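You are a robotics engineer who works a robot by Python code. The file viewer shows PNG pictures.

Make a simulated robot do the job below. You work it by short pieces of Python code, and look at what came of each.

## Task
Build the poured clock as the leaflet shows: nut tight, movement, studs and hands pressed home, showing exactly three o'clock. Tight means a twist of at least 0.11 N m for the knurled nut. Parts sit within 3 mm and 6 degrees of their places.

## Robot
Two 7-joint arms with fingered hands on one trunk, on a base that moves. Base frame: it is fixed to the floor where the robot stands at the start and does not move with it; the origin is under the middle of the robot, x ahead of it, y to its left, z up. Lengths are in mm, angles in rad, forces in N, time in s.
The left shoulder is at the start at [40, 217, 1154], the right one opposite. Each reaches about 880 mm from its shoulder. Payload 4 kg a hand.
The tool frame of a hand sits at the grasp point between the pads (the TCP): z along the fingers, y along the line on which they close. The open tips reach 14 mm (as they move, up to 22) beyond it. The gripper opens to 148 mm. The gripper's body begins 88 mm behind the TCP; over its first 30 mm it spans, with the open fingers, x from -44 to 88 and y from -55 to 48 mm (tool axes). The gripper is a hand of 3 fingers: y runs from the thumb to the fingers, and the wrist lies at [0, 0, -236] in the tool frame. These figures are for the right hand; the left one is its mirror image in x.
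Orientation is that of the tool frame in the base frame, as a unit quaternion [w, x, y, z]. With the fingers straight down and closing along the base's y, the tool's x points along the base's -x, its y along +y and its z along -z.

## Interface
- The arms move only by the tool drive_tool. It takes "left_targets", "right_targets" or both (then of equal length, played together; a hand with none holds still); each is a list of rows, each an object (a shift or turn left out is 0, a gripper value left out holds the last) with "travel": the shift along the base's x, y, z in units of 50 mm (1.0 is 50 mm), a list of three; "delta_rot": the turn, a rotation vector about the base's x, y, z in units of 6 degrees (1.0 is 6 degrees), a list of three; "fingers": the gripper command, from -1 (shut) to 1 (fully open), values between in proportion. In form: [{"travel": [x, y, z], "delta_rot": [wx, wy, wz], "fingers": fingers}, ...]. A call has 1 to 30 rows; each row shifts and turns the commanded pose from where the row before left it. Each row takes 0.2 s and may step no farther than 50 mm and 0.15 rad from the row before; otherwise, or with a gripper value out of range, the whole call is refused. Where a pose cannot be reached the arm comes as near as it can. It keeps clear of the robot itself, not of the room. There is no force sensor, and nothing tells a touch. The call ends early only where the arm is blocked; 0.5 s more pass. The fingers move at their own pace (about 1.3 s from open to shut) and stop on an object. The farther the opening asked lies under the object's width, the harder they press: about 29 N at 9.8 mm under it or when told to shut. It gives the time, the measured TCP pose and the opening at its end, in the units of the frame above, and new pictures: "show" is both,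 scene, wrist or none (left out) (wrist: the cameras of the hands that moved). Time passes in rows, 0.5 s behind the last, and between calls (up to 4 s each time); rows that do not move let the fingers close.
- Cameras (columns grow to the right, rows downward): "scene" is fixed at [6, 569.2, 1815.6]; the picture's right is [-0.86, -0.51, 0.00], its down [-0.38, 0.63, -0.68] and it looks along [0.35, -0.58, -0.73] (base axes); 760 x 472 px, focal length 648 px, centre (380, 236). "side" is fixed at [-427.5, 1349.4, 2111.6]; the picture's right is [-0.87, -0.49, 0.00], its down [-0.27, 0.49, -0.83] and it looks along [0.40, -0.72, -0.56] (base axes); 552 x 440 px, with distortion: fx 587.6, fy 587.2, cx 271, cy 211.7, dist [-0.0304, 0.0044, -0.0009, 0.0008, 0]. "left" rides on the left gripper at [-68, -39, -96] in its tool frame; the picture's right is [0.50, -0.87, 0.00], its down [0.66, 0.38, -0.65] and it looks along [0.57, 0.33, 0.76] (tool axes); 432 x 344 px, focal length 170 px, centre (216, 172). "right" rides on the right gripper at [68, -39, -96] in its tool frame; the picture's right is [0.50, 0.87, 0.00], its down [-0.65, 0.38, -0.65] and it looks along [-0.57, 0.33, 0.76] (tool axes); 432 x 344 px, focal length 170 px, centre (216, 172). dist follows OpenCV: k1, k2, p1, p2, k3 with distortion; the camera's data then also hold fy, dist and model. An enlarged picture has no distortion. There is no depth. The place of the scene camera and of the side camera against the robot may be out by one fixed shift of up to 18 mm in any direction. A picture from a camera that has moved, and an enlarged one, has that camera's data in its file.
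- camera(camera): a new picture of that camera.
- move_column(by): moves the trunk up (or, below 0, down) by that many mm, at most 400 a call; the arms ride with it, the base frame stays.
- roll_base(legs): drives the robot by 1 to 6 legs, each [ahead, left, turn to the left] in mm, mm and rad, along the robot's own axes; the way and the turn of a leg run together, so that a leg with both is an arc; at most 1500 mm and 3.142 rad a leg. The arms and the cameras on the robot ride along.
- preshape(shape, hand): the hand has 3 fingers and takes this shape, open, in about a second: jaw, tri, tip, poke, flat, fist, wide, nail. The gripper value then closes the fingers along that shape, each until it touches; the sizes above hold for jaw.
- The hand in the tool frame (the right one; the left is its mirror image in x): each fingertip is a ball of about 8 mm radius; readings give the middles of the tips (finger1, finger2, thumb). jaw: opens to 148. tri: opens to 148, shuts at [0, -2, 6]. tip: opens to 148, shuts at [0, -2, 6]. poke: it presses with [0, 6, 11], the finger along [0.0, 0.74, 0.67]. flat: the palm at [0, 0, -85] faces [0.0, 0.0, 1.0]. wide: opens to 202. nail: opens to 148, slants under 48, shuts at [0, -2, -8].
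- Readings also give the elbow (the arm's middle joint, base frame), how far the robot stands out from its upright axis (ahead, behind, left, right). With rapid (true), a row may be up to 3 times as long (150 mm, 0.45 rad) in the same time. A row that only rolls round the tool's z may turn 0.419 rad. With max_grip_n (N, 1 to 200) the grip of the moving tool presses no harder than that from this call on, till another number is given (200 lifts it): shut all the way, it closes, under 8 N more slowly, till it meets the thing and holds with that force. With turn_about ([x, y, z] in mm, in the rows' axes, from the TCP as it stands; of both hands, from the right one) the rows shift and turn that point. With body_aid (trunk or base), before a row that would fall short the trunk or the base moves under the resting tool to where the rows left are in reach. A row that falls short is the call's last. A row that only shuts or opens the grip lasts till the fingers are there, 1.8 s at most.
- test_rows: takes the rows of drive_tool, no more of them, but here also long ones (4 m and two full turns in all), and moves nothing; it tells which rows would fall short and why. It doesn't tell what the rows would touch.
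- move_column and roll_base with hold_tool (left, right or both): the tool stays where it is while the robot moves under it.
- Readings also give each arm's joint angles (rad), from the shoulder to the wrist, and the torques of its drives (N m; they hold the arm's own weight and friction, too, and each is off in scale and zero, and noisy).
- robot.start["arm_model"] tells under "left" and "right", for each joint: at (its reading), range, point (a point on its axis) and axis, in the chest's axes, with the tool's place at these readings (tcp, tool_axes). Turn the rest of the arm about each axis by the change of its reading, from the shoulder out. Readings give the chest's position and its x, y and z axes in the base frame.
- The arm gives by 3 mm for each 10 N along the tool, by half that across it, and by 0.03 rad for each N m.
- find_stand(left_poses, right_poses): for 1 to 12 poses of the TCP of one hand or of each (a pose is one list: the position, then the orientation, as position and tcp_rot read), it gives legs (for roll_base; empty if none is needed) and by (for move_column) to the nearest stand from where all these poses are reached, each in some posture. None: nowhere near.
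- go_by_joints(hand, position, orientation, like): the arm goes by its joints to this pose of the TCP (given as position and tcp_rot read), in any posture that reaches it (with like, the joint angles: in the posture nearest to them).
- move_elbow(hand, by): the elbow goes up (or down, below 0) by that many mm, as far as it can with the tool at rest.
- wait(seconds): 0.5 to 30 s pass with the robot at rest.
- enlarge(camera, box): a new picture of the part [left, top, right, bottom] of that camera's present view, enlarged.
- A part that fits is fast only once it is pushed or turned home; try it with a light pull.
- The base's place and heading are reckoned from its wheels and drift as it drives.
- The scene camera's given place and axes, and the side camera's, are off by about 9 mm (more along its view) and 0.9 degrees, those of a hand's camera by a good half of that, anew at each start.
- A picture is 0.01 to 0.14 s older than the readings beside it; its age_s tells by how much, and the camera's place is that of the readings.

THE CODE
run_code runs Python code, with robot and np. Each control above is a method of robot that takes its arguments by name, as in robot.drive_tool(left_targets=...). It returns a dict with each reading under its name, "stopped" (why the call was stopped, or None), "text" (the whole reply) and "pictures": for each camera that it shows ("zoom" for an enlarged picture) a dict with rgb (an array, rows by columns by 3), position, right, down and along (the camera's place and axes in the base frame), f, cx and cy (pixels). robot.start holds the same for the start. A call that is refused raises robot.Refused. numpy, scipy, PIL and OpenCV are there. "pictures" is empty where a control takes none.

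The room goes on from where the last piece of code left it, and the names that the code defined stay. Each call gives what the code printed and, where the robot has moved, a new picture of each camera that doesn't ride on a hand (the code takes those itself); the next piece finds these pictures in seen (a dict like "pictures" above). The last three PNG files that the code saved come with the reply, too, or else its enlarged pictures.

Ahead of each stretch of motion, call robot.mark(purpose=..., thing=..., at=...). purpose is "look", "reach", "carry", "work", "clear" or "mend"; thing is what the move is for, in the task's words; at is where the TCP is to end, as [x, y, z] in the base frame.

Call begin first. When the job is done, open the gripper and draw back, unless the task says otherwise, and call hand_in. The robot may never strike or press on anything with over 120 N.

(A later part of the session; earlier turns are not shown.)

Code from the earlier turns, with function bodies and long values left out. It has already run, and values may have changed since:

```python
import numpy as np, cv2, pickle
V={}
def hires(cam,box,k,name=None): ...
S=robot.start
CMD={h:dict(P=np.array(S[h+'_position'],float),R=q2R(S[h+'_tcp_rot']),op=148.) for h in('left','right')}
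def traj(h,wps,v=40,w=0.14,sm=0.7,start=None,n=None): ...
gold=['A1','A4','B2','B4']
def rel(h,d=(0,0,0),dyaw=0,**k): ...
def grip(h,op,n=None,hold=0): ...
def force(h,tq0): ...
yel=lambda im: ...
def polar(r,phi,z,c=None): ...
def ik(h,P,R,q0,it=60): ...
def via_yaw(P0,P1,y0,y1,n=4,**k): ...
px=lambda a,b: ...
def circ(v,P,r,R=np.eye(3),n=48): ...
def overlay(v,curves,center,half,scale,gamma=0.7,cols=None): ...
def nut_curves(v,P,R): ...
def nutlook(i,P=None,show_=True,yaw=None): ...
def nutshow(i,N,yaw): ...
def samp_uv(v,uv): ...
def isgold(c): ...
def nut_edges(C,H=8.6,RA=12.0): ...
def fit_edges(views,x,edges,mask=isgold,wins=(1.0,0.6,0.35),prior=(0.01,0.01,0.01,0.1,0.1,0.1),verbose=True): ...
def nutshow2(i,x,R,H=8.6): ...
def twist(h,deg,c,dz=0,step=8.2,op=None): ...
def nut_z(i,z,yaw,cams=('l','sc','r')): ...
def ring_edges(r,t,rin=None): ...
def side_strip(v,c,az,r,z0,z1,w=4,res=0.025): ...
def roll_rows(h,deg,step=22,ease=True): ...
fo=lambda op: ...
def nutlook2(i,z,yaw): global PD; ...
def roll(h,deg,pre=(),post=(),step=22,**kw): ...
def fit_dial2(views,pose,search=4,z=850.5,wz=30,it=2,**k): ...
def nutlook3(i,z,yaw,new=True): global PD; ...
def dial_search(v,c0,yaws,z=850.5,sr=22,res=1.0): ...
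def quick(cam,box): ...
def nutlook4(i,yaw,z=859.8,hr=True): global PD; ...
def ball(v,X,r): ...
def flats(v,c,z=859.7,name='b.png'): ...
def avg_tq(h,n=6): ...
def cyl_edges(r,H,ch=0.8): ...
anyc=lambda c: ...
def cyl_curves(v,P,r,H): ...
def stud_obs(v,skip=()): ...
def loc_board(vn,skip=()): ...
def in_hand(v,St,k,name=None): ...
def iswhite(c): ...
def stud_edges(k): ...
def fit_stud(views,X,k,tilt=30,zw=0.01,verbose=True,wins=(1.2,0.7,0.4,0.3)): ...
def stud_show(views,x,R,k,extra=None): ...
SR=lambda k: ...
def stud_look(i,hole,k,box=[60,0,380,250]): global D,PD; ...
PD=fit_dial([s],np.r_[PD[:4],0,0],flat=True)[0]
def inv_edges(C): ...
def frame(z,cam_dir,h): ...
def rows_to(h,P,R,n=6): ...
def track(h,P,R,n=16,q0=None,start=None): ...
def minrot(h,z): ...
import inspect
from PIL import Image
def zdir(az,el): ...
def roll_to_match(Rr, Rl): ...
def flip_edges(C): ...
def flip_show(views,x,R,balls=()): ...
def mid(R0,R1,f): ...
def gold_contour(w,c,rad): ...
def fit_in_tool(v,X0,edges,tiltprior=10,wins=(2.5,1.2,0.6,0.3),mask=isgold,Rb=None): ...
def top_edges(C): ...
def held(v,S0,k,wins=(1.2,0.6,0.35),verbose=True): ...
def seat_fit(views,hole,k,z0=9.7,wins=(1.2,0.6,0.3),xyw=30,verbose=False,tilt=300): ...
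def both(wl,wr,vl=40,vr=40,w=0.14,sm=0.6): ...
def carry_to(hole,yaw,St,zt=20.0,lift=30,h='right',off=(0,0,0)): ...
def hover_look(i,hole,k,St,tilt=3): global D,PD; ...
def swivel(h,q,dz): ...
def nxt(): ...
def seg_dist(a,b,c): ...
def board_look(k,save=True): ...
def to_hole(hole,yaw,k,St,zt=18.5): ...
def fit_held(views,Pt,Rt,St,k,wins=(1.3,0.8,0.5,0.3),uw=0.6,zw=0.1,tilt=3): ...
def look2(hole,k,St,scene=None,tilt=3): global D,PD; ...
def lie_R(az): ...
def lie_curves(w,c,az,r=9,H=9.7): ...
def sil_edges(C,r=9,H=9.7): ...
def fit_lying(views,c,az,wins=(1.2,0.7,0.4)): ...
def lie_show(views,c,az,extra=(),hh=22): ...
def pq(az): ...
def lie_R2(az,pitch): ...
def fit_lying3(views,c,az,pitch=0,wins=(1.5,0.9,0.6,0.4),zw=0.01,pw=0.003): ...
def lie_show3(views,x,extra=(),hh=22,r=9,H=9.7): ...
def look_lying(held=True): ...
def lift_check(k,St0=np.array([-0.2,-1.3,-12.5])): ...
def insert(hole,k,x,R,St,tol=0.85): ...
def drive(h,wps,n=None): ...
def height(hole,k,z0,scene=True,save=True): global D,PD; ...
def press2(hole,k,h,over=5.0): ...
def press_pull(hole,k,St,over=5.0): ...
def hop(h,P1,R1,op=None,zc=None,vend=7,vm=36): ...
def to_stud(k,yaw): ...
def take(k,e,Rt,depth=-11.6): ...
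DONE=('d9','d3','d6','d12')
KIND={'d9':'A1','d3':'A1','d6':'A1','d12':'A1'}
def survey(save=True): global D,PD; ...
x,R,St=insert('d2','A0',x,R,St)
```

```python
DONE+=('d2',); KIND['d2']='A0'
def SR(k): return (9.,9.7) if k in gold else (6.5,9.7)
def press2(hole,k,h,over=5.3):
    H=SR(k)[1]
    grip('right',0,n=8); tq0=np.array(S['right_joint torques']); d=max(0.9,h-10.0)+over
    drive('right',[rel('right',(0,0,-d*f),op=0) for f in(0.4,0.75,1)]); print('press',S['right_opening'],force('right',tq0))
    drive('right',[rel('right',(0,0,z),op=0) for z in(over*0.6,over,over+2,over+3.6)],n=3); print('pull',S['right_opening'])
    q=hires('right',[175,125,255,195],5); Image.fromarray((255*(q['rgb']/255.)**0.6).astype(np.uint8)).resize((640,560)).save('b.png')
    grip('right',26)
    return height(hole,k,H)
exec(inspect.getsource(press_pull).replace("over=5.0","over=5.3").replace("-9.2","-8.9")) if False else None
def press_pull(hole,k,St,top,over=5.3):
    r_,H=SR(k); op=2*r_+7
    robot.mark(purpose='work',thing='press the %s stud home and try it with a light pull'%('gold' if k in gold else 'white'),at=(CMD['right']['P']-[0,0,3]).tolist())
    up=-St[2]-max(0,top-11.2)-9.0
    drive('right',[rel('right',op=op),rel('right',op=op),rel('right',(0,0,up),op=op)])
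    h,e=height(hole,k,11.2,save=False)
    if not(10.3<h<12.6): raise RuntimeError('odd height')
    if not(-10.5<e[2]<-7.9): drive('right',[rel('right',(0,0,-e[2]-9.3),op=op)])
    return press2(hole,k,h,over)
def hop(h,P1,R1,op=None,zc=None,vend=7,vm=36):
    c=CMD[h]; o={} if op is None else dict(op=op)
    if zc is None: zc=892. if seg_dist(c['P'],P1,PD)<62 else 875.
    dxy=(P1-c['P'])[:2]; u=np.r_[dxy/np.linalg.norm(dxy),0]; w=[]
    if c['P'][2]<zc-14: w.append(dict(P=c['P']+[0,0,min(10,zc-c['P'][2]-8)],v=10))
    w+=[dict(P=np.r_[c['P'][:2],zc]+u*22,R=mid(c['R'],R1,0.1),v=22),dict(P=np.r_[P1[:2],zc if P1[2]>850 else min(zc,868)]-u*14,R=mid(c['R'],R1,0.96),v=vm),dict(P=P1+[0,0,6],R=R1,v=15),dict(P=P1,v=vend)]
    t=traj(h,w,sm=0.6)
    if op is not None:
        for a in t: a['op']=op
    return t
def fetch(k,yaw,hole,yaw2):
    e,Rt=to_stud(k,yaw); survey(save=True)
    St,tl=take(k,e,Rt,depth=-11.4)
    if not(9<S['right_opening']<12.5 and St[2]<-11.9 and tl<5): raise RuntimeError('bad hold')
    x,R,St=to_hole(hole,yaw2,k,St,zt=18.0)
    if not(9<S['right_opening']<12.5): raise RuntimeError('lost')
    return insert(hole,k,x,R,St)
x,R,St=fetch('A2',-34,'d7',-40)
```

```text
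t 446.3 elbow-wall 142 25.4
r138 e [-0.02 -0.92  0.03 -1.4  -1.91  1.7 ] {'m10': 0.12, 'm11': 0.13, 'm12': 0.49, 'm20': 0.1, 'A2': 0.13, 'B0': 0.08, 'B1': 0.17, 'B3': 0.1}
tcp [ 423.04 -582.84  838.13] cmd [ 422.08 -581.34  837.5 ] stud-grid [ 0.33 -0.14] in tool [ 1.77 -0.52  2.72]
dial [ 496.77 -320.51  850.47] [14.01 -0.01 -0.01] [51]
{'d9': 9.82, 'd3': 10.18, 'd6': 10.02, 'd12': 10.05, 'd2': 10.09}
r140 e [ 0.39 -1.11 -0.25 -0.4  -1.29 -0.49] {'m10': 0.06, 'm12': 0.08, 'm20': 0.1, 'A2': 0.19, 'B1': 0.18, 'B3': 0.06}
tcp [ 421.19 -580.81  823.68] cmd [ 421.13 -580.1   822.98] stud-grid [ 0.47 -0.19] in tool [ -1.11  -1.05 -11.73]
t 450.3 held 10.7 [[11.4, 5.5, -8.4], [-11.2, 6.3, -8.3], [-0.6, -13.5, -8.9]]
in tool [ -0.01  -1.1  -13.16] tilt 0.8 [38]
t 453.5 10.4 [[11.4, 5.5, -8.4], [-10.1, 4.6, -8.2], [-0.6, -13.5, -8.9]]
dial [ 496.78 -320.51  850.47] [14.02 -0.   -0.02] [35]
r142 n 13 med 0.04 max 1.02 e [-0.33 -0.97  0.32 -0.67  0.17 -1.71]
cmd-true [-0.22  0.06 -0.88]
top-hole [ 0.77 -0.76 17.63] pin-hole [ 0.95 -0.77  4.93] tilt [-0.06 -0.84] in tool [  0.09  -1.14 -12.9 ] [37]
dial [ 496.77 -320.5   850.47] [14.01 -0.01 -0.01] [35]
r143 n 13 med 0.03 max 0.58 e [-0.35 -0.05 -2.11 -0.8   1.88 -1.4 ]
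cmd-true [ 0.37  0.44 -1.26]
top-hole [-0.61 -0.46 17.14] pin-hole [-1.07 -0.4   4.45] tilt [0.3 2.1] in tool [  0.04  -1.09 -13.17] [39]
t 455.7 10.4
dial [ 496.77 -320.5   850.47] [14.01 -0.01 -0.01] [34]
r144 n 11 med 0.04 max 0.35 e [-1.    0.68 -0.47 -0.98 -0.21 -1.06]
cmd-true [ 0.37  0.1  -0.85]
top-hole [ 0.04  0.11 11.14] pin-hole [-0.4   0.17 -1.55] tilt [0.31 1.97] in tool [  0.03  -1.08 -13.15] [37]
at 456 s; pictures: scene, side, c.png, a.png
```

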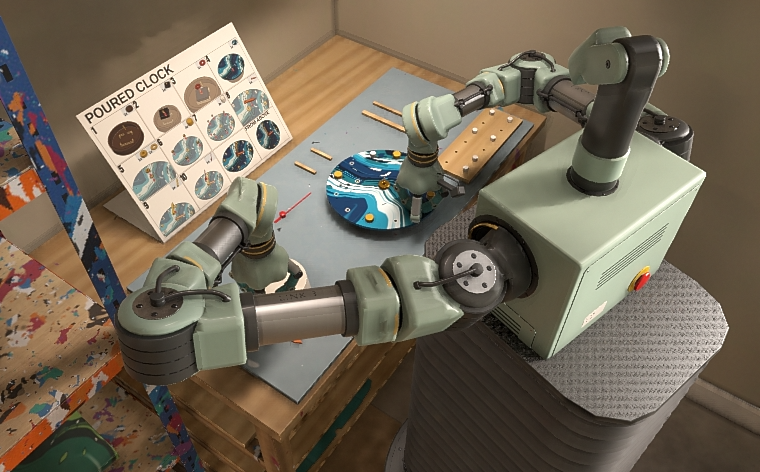

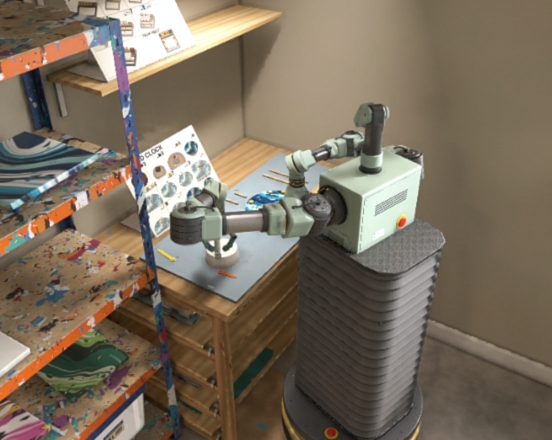

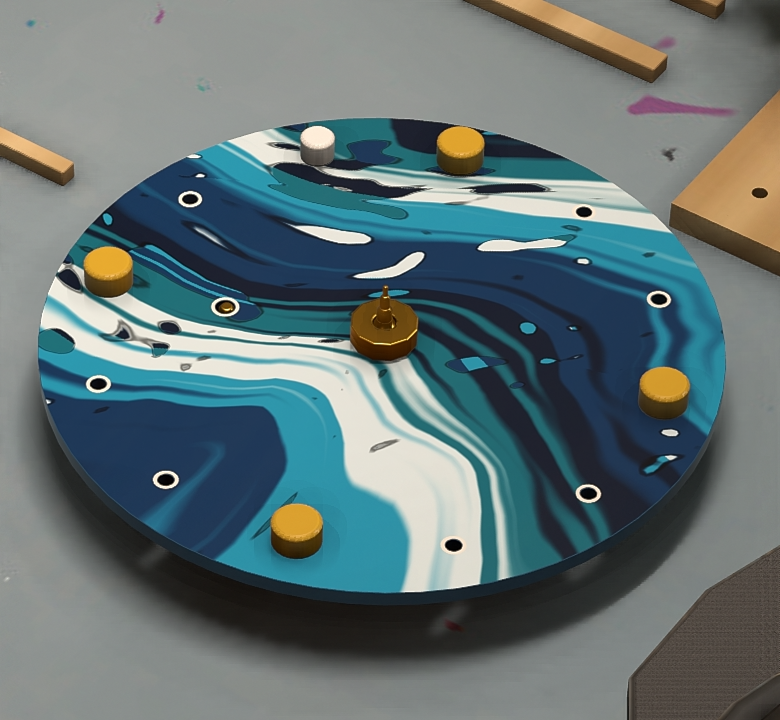

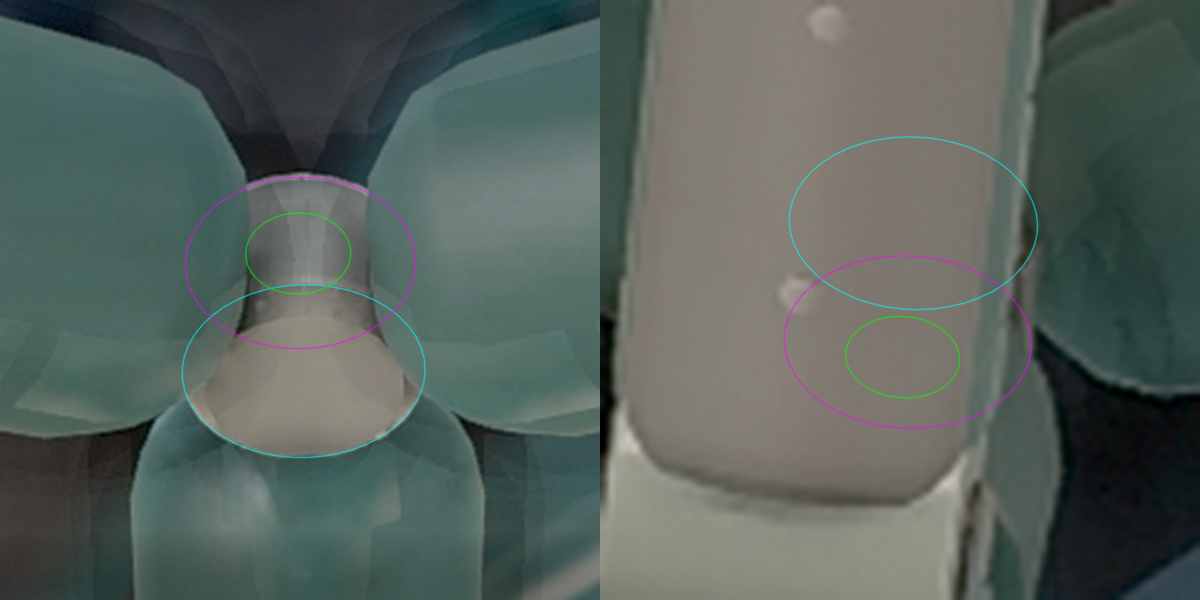

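```python
h,e=press_pull('d7','A2',St,x[2]-850.47)
```

```text
t 457.3 dial [ 496.77 -320.48] [14.   -0.01 -0.03] | stud top 11.04 in tool [-0.04 -1.01 -8.68]
press 10.4 [-1.02  0.08  8.82]
pull 7.6
t 461.9 dial [ 496.81 -320.47] [14.   -0.   -0.03] | stud top 9.85 in tool [-0.42 -1.53 -4.82]
at 462 s; pictures: scene, side, b.png, a.png
```

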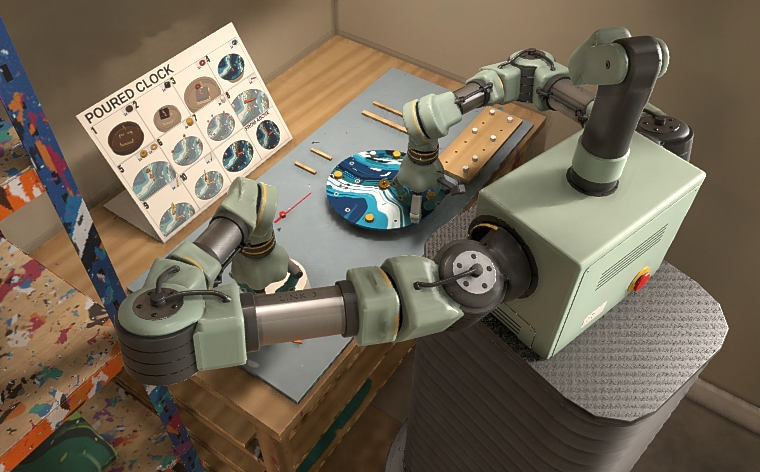

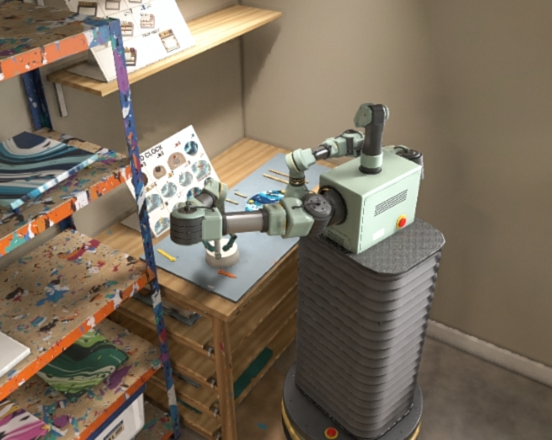

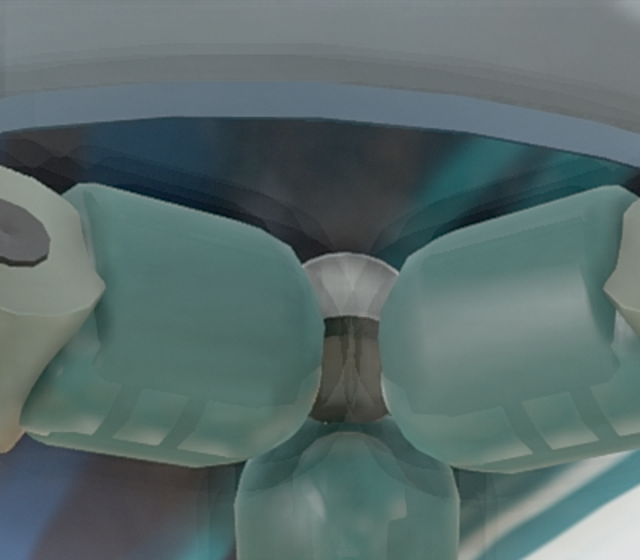

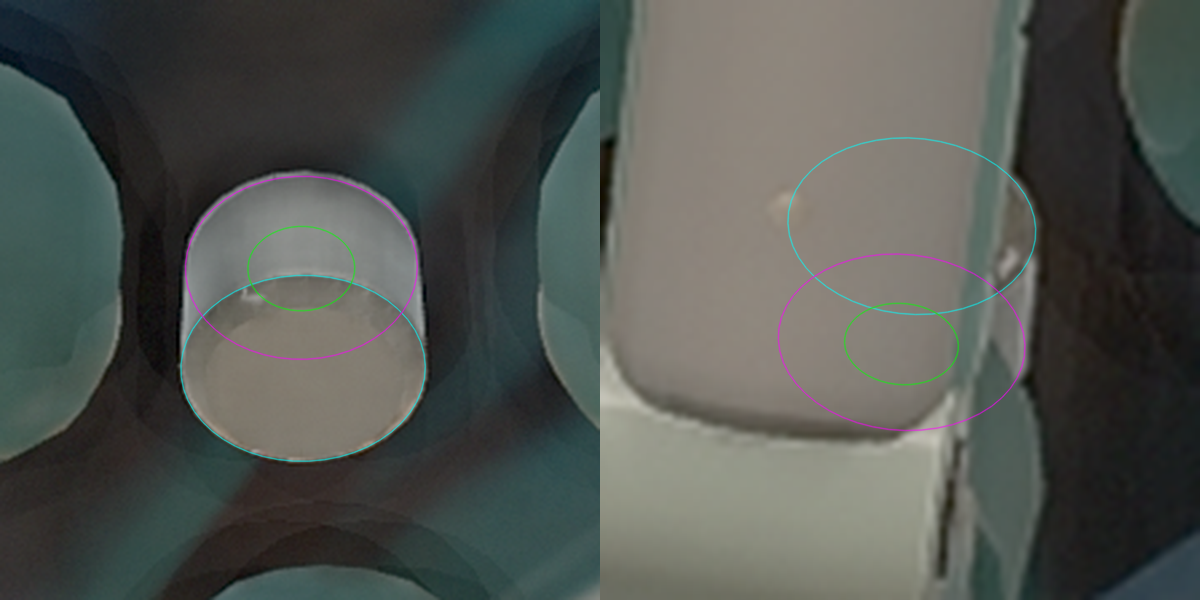

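```python
DONE+=('d7',); KIND['d7']='A0'
x,R,St=fetch('A3',-34,'d11',-38)
```

```text
t 465.3 elbow-wall 136 25.1
r147 e [ 0.67 -0.15 -0.32  0.48 -1.84  1.04] {'m10': 0.59, 'm21': 0.07, 'B1': 0.14, 'A3': 0.21, 'B5': 0.06, 'B3': 0.08}
tcp [ 419.67 -627.77  838.9 ] cmd [ 419.14 -626.29  837.5 ] stud-grid [ 0.41 -0.19] in tool [ 1.31 -0.31  3.49]
dial [ 496.8  -320.51  850.47] [14.   -0.   -0.01] [50]
{'d9': 9.83, 'd3': 10.17, 'd6': 10.01, 'd12': 10.07, 'd2': 10.1, 'd7': 9.87}
r149 e [ 0.67 -0.12 -0.61 -0.46 -1.04  1.4 ] {'m11': 0.26, 'm21': 0.28, 'A3': 0.17, 'B3': 0.13}
tcp [ 419.37 -625.41  823.85] cmd [ 418.56 -625.11  822.21] stud-grid [ 0.48 -0.16] in tool [ -0.37  -1.97 -11.55]
t 468.9 held 8.9 [[11.3, 6.2, -9.6], [-10.5, 6.7, -8.6], [0.3, -12.5, -7.8]]
in tool [  0.31  -0.44 -13.15] tilt 2.4 [36]
Traceback (most recent call last):
  File "code223", line 3, in <module>
    x,R,St=fetch('A3',-34,'d11',-38)
           ~~~~~^^^^^^^^^^^^^^^^^^^^
  File "code221", line 35, in fetch
    if not(9<S['right_opening']<12.5 and St[2]<-11.9 and tl<5): raise RuntimeError('bad hold')
                                                                ^^^^^^^^^^^^^^^^^^^^^^^^^^^^^^
RuntimeError: bad hold
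at 469 s; pictures: scene, side, c.png, a.png
```

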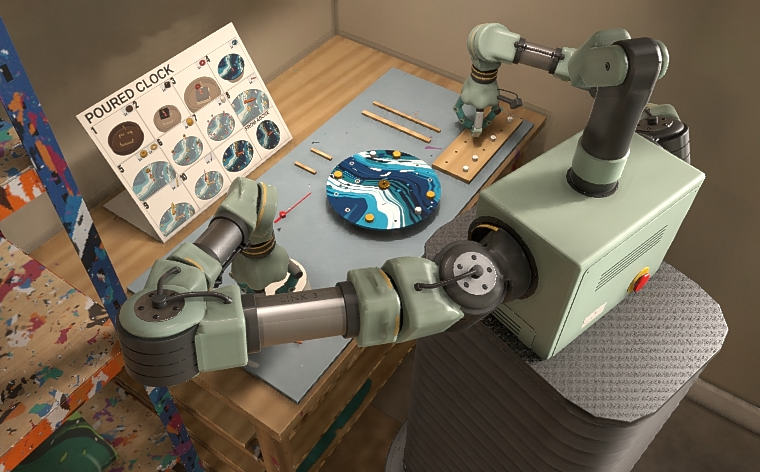

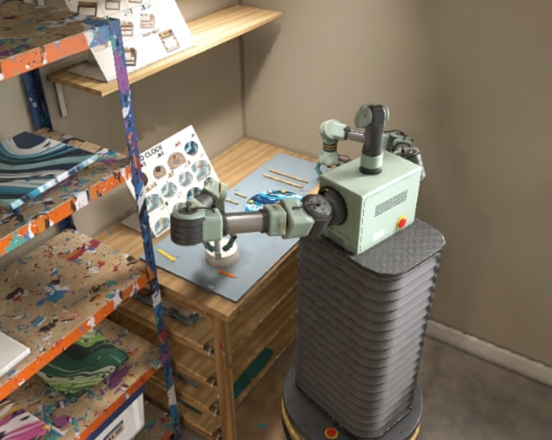

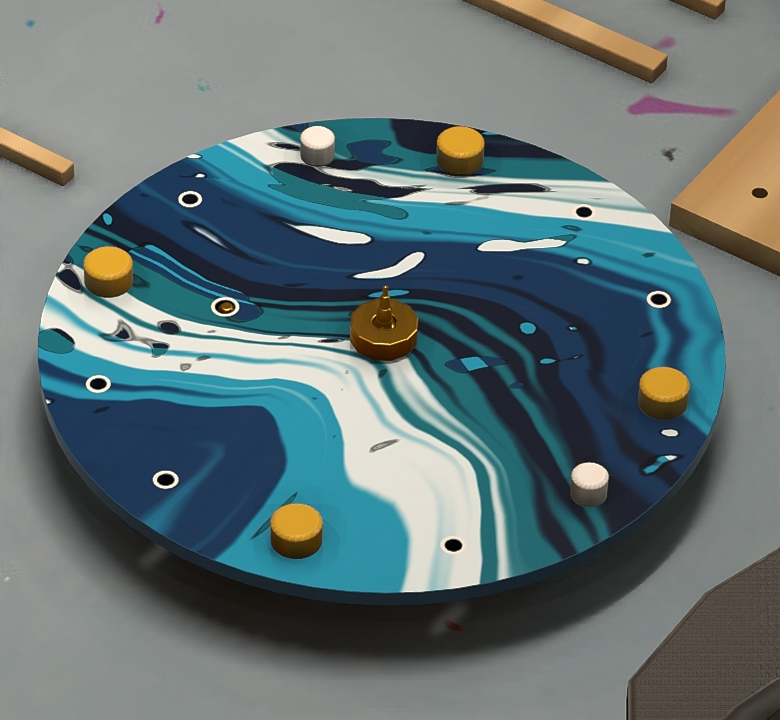

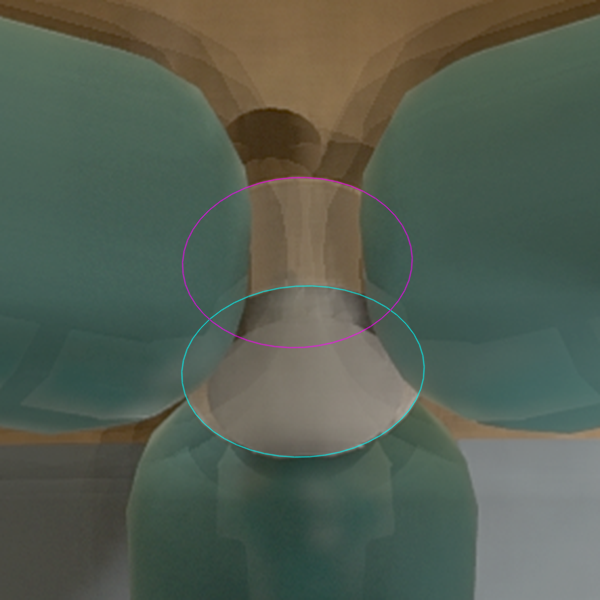

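```python
exec(inspect.getsource(fetch).replace("9<S[","8<S["))
St=np.array([0.31,-0.44,-13.15])
x,R,St=to_hole('d11',-38,'A3',St,zt=18.0)
assert 8<S['right_opening']<12.5
x,R,St=insert('d11','A3',x,R,St)
```

```text
t 473.2 9.0 [[11.3, 6.2, -9.6], [-10.5, 6.7, -8.6], [0.3, -12.5, -7.8]]
dial [ 496.79 -320.5   850.47] [14.01 -0.01  0.  ] [35]
r151 n 9 med 0.11 max 0.70 e [ 0.62  0.94 -0.46 -3.6   1.1  -0.34]
cmd-true [ 0.33 -2.   -0.82]
top-hole [ 0.15  1.38 17.86] pin-hole [0.19 1.25 5.16] tilt [-0.59 -0.21] in tool [  0.44  -0.44 -13.2 ] [36]
dial [ 496.79 -320.5   850.47] [14.01 -0.01 -0.  ] [35]
r152 n 9 med 0.08 max 0.71 e [-0.27  2.87 -0.11 -0.65 -0.71 -0.83]
cmd-true [-0.17 -1.54 -1.5 ]
top-hole [ 0.43 -0.34 17.23] pin-hole [ 0.44 -0.4   4.53] tilt [-0.26 -0.05] in tool [  0.4   -0.53 -13.24] [33]
t 475.6 8.9
dial [ 496.76 -320.54  850.47] [13.46 -0.    0.03] [35]
r153 n 9 med 0.08 max 0.95 e [ 0.5   0.63  0.07 -0.69  1.03  0.35]
cmd-true [-0.09 -0.18 -1.26]
top-hole [-0.59 -0.56 11.33] pin-hole [-0.33 -0.38 -1.36] tilt [ 0.84 -1.19] in tool [  0.48  -0.45 -13.17] [38]
at 476 s; pictures: scene, side, a.png
```

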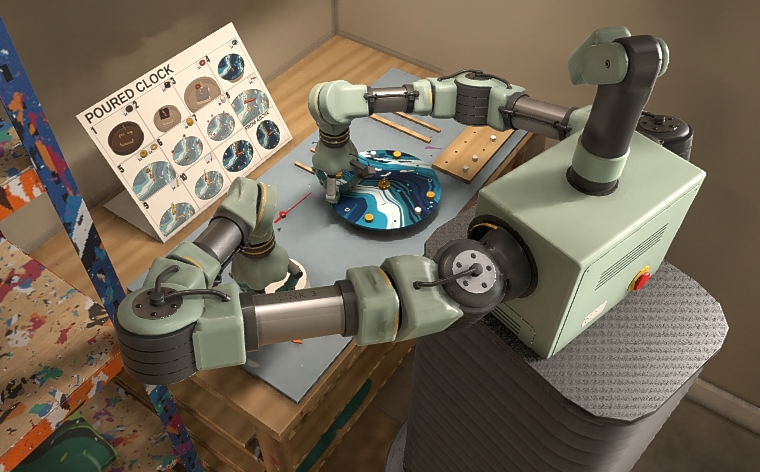

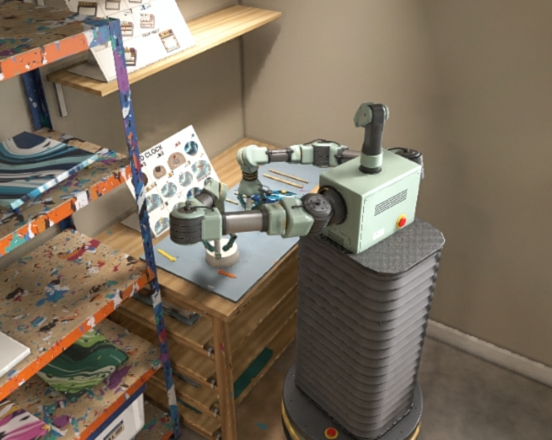

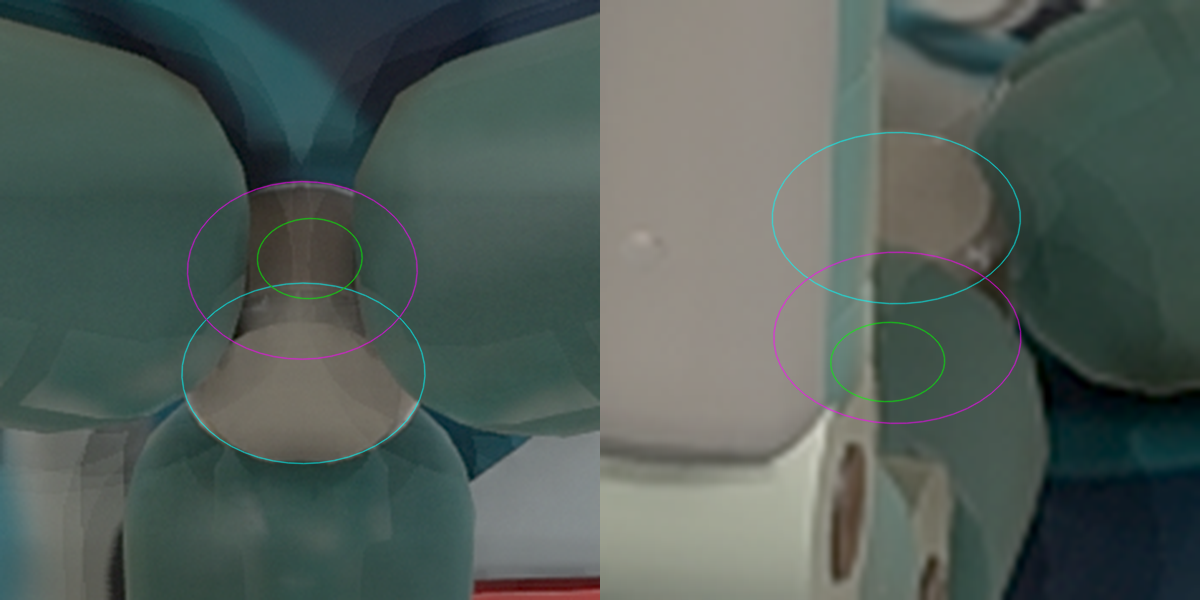

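```python
h,e=press_pull('d11','A3',St,x[2]-850.47)
```

```text
t 477.4 dial [ 496.81 -320.64] [13.6   0.   -0.01] | stud top 11.28 in tool [ 0.27  0.27 -9.33]
press 10.2 [1.74 0.54 7.53]
pull 8.9
t 482.6 dial [ 496.8  -320.64] [13.59 -0.01  0.  ] | stud top 10.05 in tool [ 0.21 -0.85 -5.67]
at 483 s; pictures: scene, side, b.png, a.png
```

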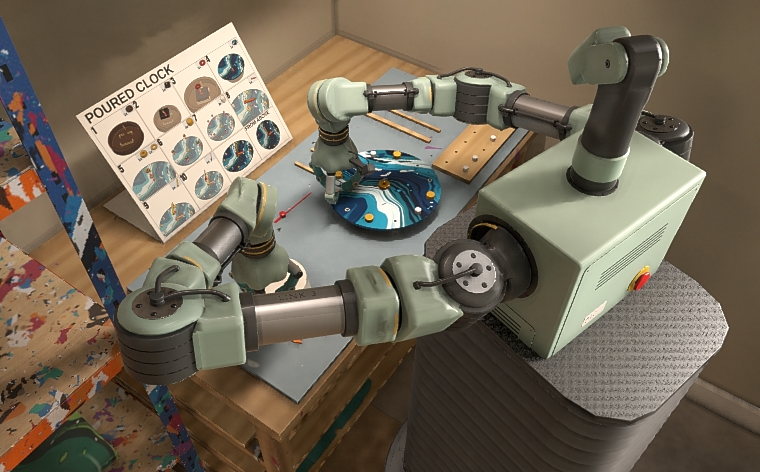

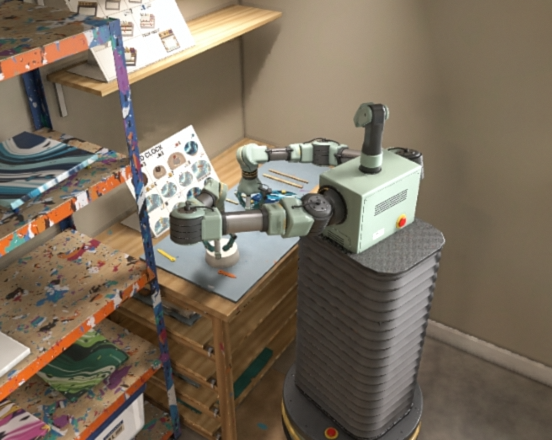

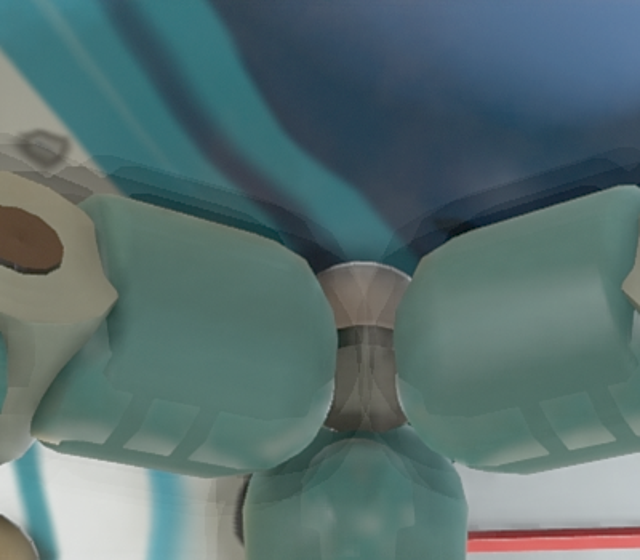

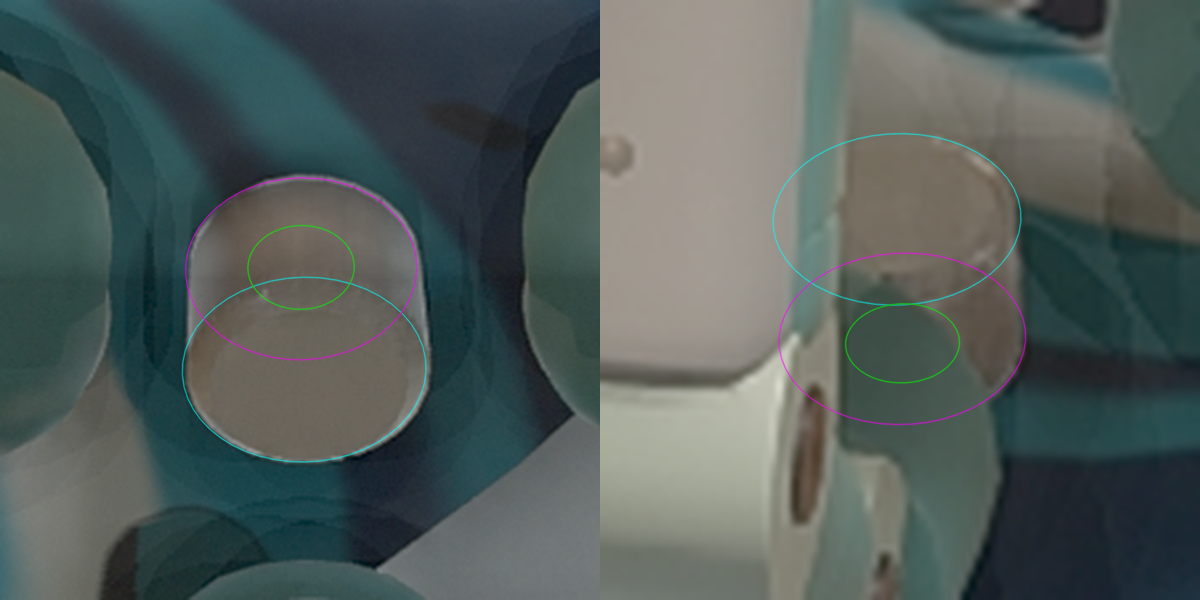

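```python
DONE+=('d11',); KIND['d11']='A0'
x,R,St=fetch('A5',-36,'d10',-22)
```

```text
t 487.1 elbow-wall 132 25.6
r156 e [ 0.05 -1.5  -1.41  0.55 -0.39  1.23] {'m20': 0.02, 'B5': 0.18, 'B3': 0.05, 'A5': 0.13}
tcp [ 413.27 -717.33  837.8 ] cmd [ 413.29 -716.21  837.5 ] stud-grid [ 0.36 -0.14] in tool [ 0.74 -0.3   2.4 ]
dial [ 496.81 -320.64  850.47] [13.6   0.   -0.02] [49]
{'d9': 9.82, 'd3': 10.19, 'd6': 10.0, 'd12': 10.15, 'd2': 10.11, 'd7': 9.93, 'd11': 9.91}
r158 e [-0.13 -1.85 -0.35 -0.04 -1.54 -1.41] {'m20': 0.04, 'B5': 0.12, 'A5': 0.16}
tcp [ 415.34 -716.31  822.91] cmd [ 413.12 -715.25  823.3 ] stud-grid [ 0.35 -0.18] in tool [  1.77  -2.29 -12.51]
r159 e [-0.73 -1.26  0.09  0.46 -2.52  0.31] {'m20': 0.04, 'B5': 0.14, 'A5': 0.14}
tcp [ 413.   -716.56  824.22] cmd [ 411.55 -715.07  824.4 ] stud-grid [ 0.38 -0.19] in tool [ -0.02  -0.73 -11.19]
t 491.1 held 11.3 [[10.8, 5.6, -8.9], [-11.7, 5.6, -9.2], [0.5, -12.1, -8.6]]
in tool [ -0.    -0.93 -13.01] tilt 4.4 [35]
t 496.0 11.2 [[11.9, 5.6, -8.0], [-11.6, 6.0, -9.8], [0.5, -12.1, -8.6]]
dial [ 496.77 -320.62  850.47] [13.61 -0.01 -0.  ] [28]
r161 n 5 med 0.03 max 0.03 e [-1.08  0.73  0.92 -0.8  -0.89  0.22]
cmd-true [ 0.68 -1.54 -0.62]
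top-hole [-0.12  0.49 17.45] pin-hole [-0.9   0.41  4.77] tilt [-0.37  3.52] in tool [ -0.04  -1.2  -12.84] [37]
dial [ 496.77 -320.63  850.47] [13.61 -0.01 -0.  ] [28]
r162 n 5 med 0.06 max 0.11 e [-1.48  0.69 -0.48  1.37 -0.58  2.75]
cmd-true [ 1.13 -1.34 -1.07]
top-hole [ 0.25 -0.07 16.92] pin-hole [-0.54 -0.14  4.24] tilt [-0.33  3.6 ] in tool [ -0.06  -1.19 -12.81] [36]
t 497.9 9.8
dial [ 496.82 -320.6   850.47] [13.39 -0.05  0.02] [27]
r163 n 6 med 0.06 max 0.24 e [-1.73  0.41  0.16  0.86 -0.28 -0.63]
cmd-true [ 1.23 -0.87 -1.34]
top-hole [ 0.05 -0.26 11.73] pin-hole [-1.32 -0.35 -0.89] tilt [-0.37  6.19] in tool [ -0.03  -1.09 -12.87] [13]
at 498 s; pictures: scene, side, c.png, a.png
```

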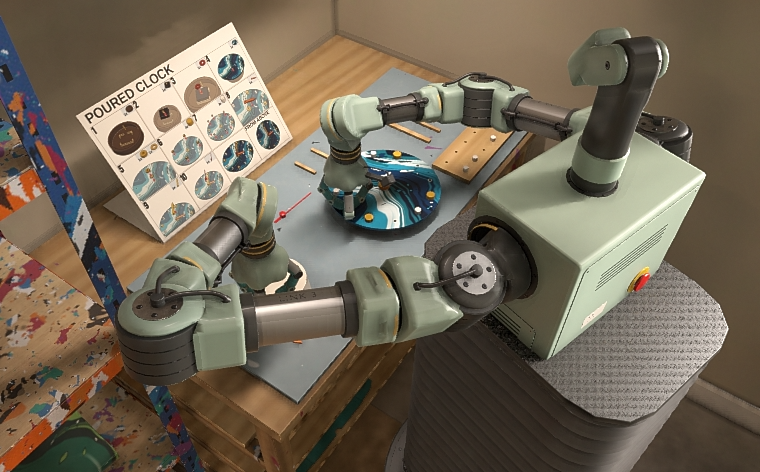

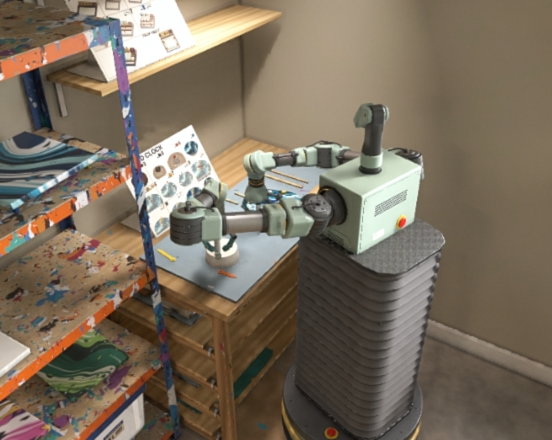

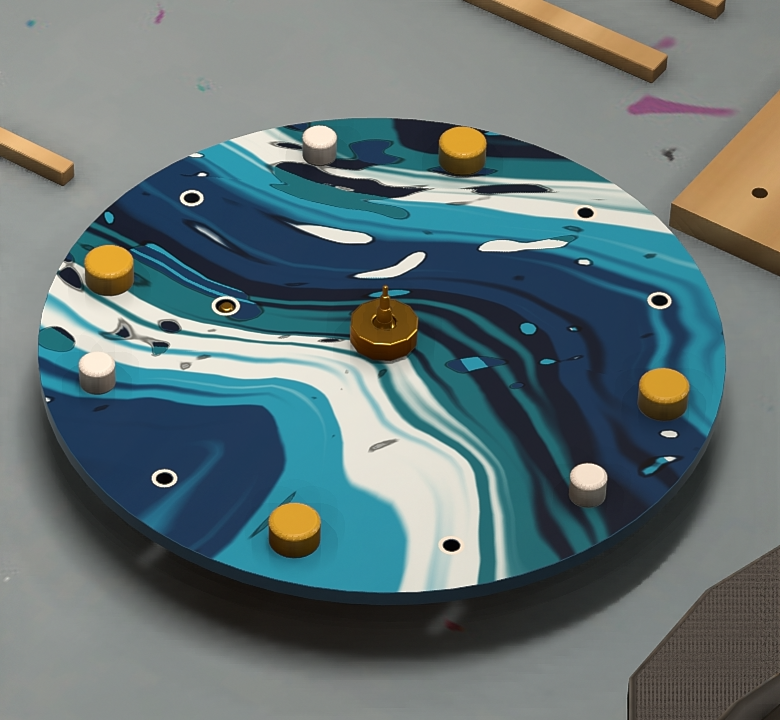

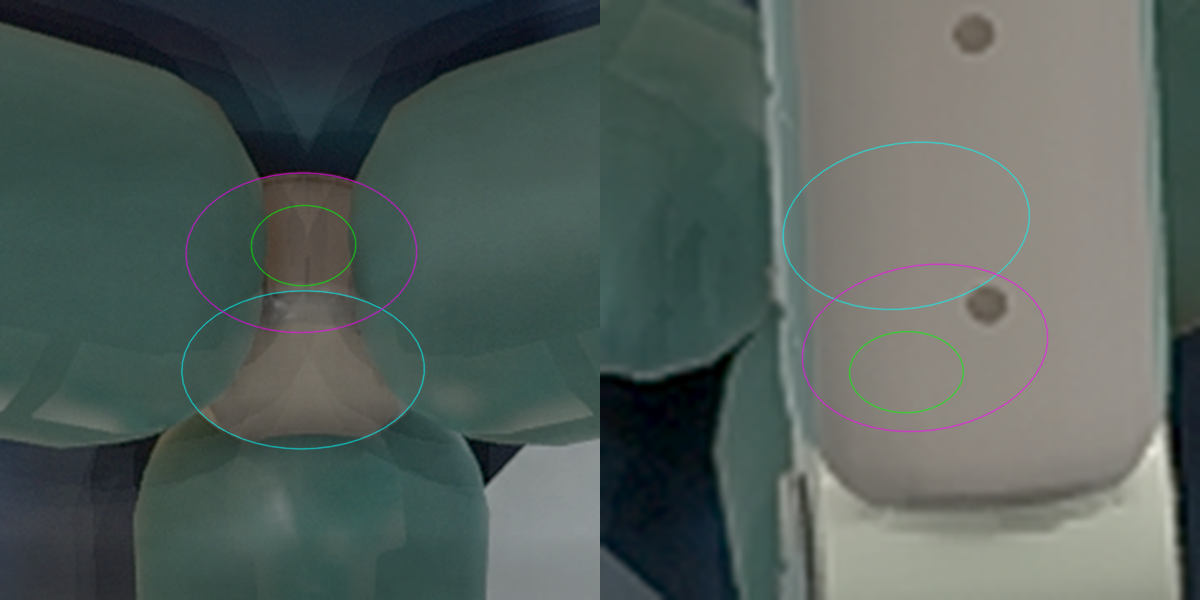

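```python
print(S['t'],S['right_fingertips'],S['right_opening'],S['right_position'],CMD['right']['P'],S['right_joint torques'])
a=V['r162']['rgb'][550:1000,650:1150]; b=V['r163']['rgb'][550:1000,650:1150]
q=hires('right',[40,0,400,260],5,'r164'); c_=q['rgb'][550:1000,650:1150]
g=lambda im:(255*(im/255.)**0.6).astype(np.uint8)
Image.fromarray(np.hstack([g(a),g(b),g(c_)])).save('a.png')
Image.fromarray(g(q['rgb'])).resize((1260,910)).save('b.png')
r=robot.camera(camera='side'); print(r['text'][:300]); print(r.get('t'))
```

```text
497.9 [[9.7, 4.9, -9.4], [-9.9, 5.6, -8.9], [0.2, -11.6, -9.1]] 9.8 [528.7, -220.9, 849.6] [ 528.55 -220.04  848.  ] [17.66, -0.86, 6.38, 1.19, -0.09, -0.09, 0.17]
taken
None
at 498 s; pictures: a.png, b.png
```

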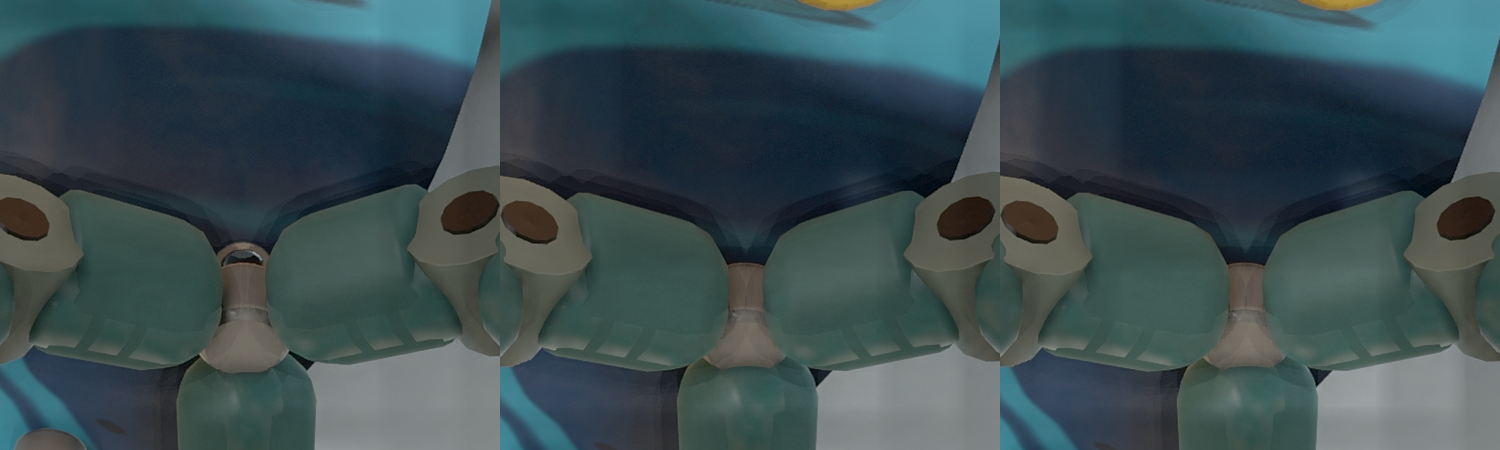

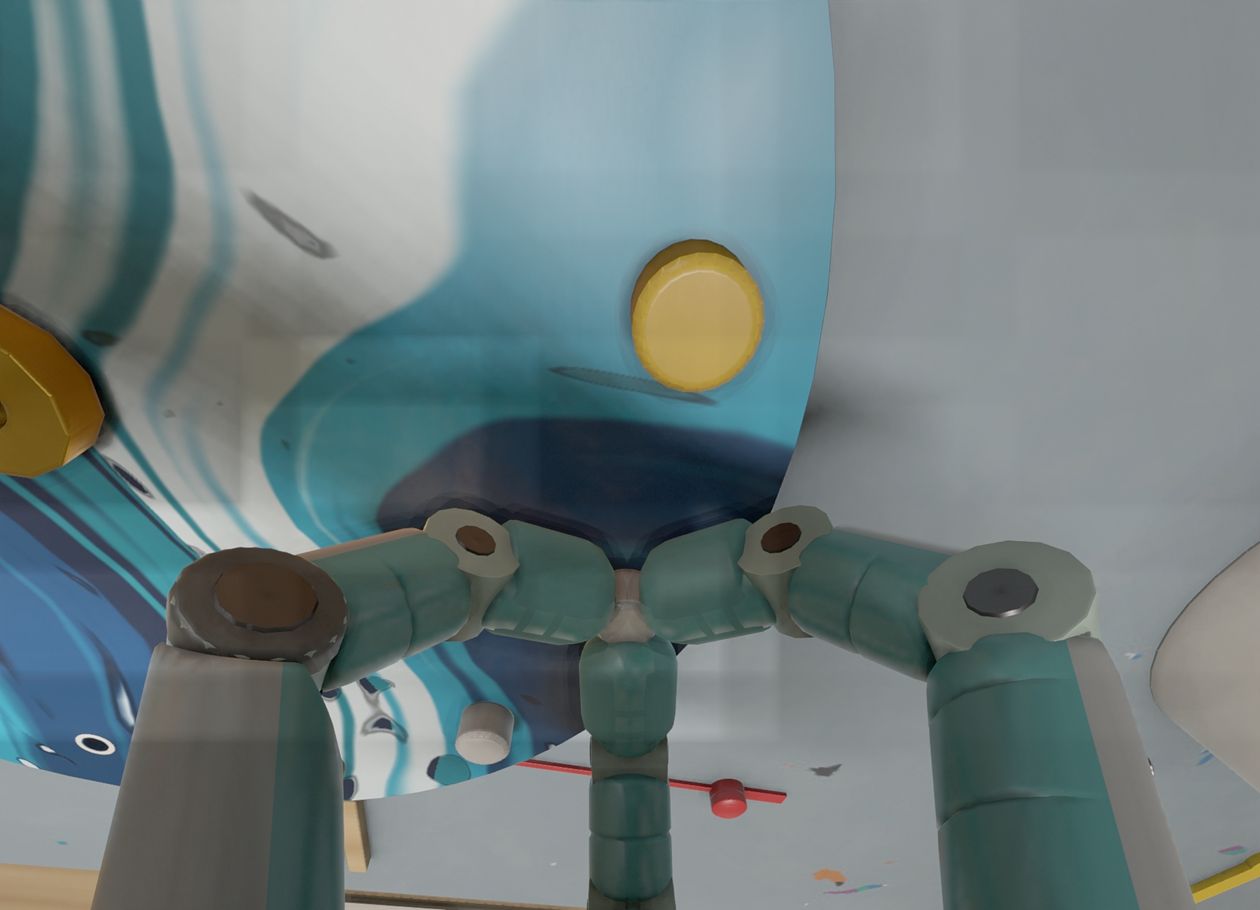

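```python
robot.mark(purpose='work',thing='press the white stud home and try it with a light pull',at=(CMD['right']['P']-[0,0,3]).tolist())
drive('right',[rel('right',op=0),rel('right',op=20),rel('right',op=20),rel('right',(0,0,3.3),op=20)],n=2)
h,e=height('d10','A5',11.2)
```

```text
t 500.1 dial [ 496.81 -320.62] [13.41 -0.01 -0.  ] | stud top 11.61 in tool [  0.92  -1.15 -10.49]
at 500 s; pictures: scene, side, a.png
```

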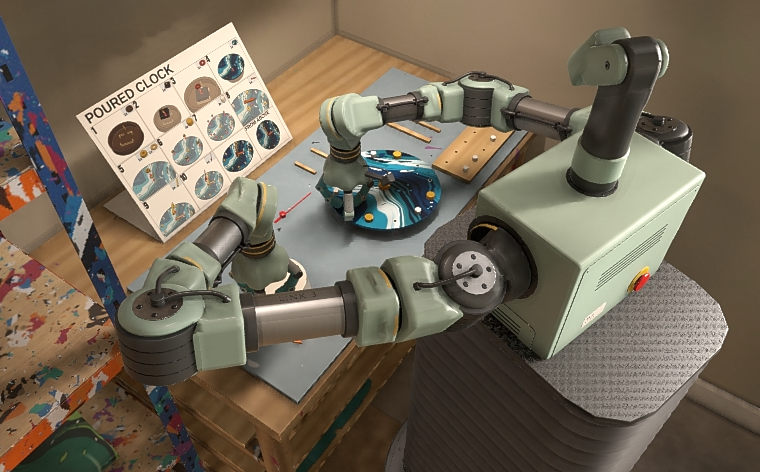

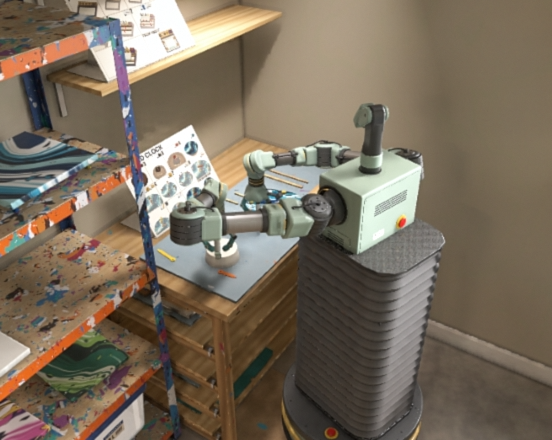

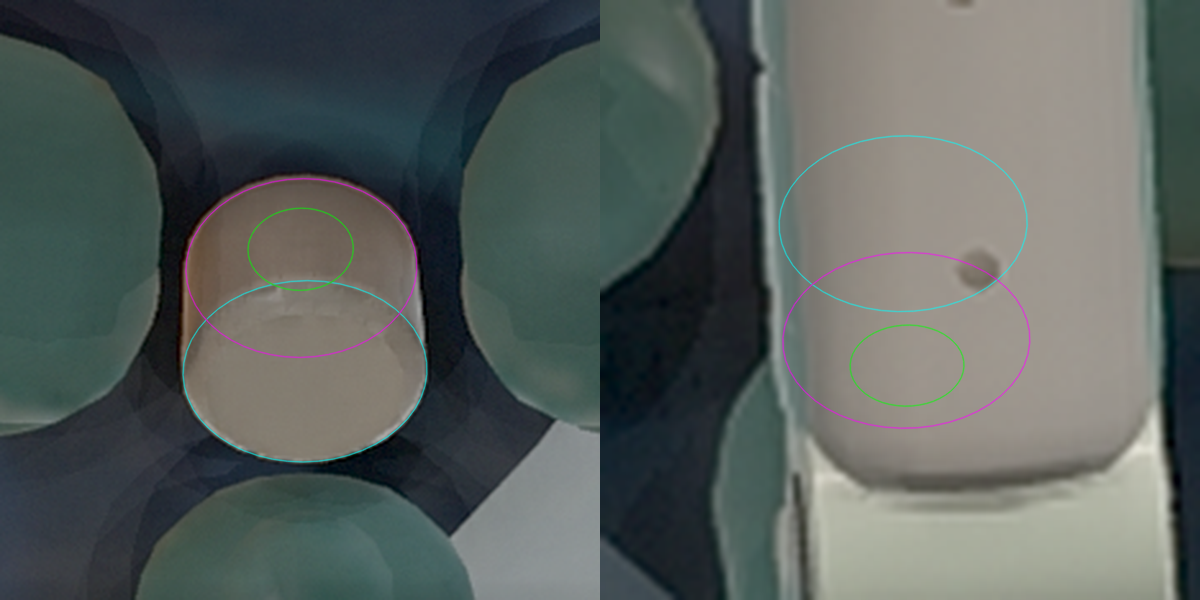

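```python
drive('right',[rel('right',(0,0,0.9),op=20)])
h,e=press2('d10','A5',11.4)
```

```text
press 10.5 [-4.66 -1.96 12.78]
pull 8.3
t 505.4 dial [ 496.81 -320.58] [13.34 -0.01  0.01] | stud top 9.92 in tool [ 0.82 -0.74 -5.48]
at 505 s; pictures: scene, side, b.png, a.png
```

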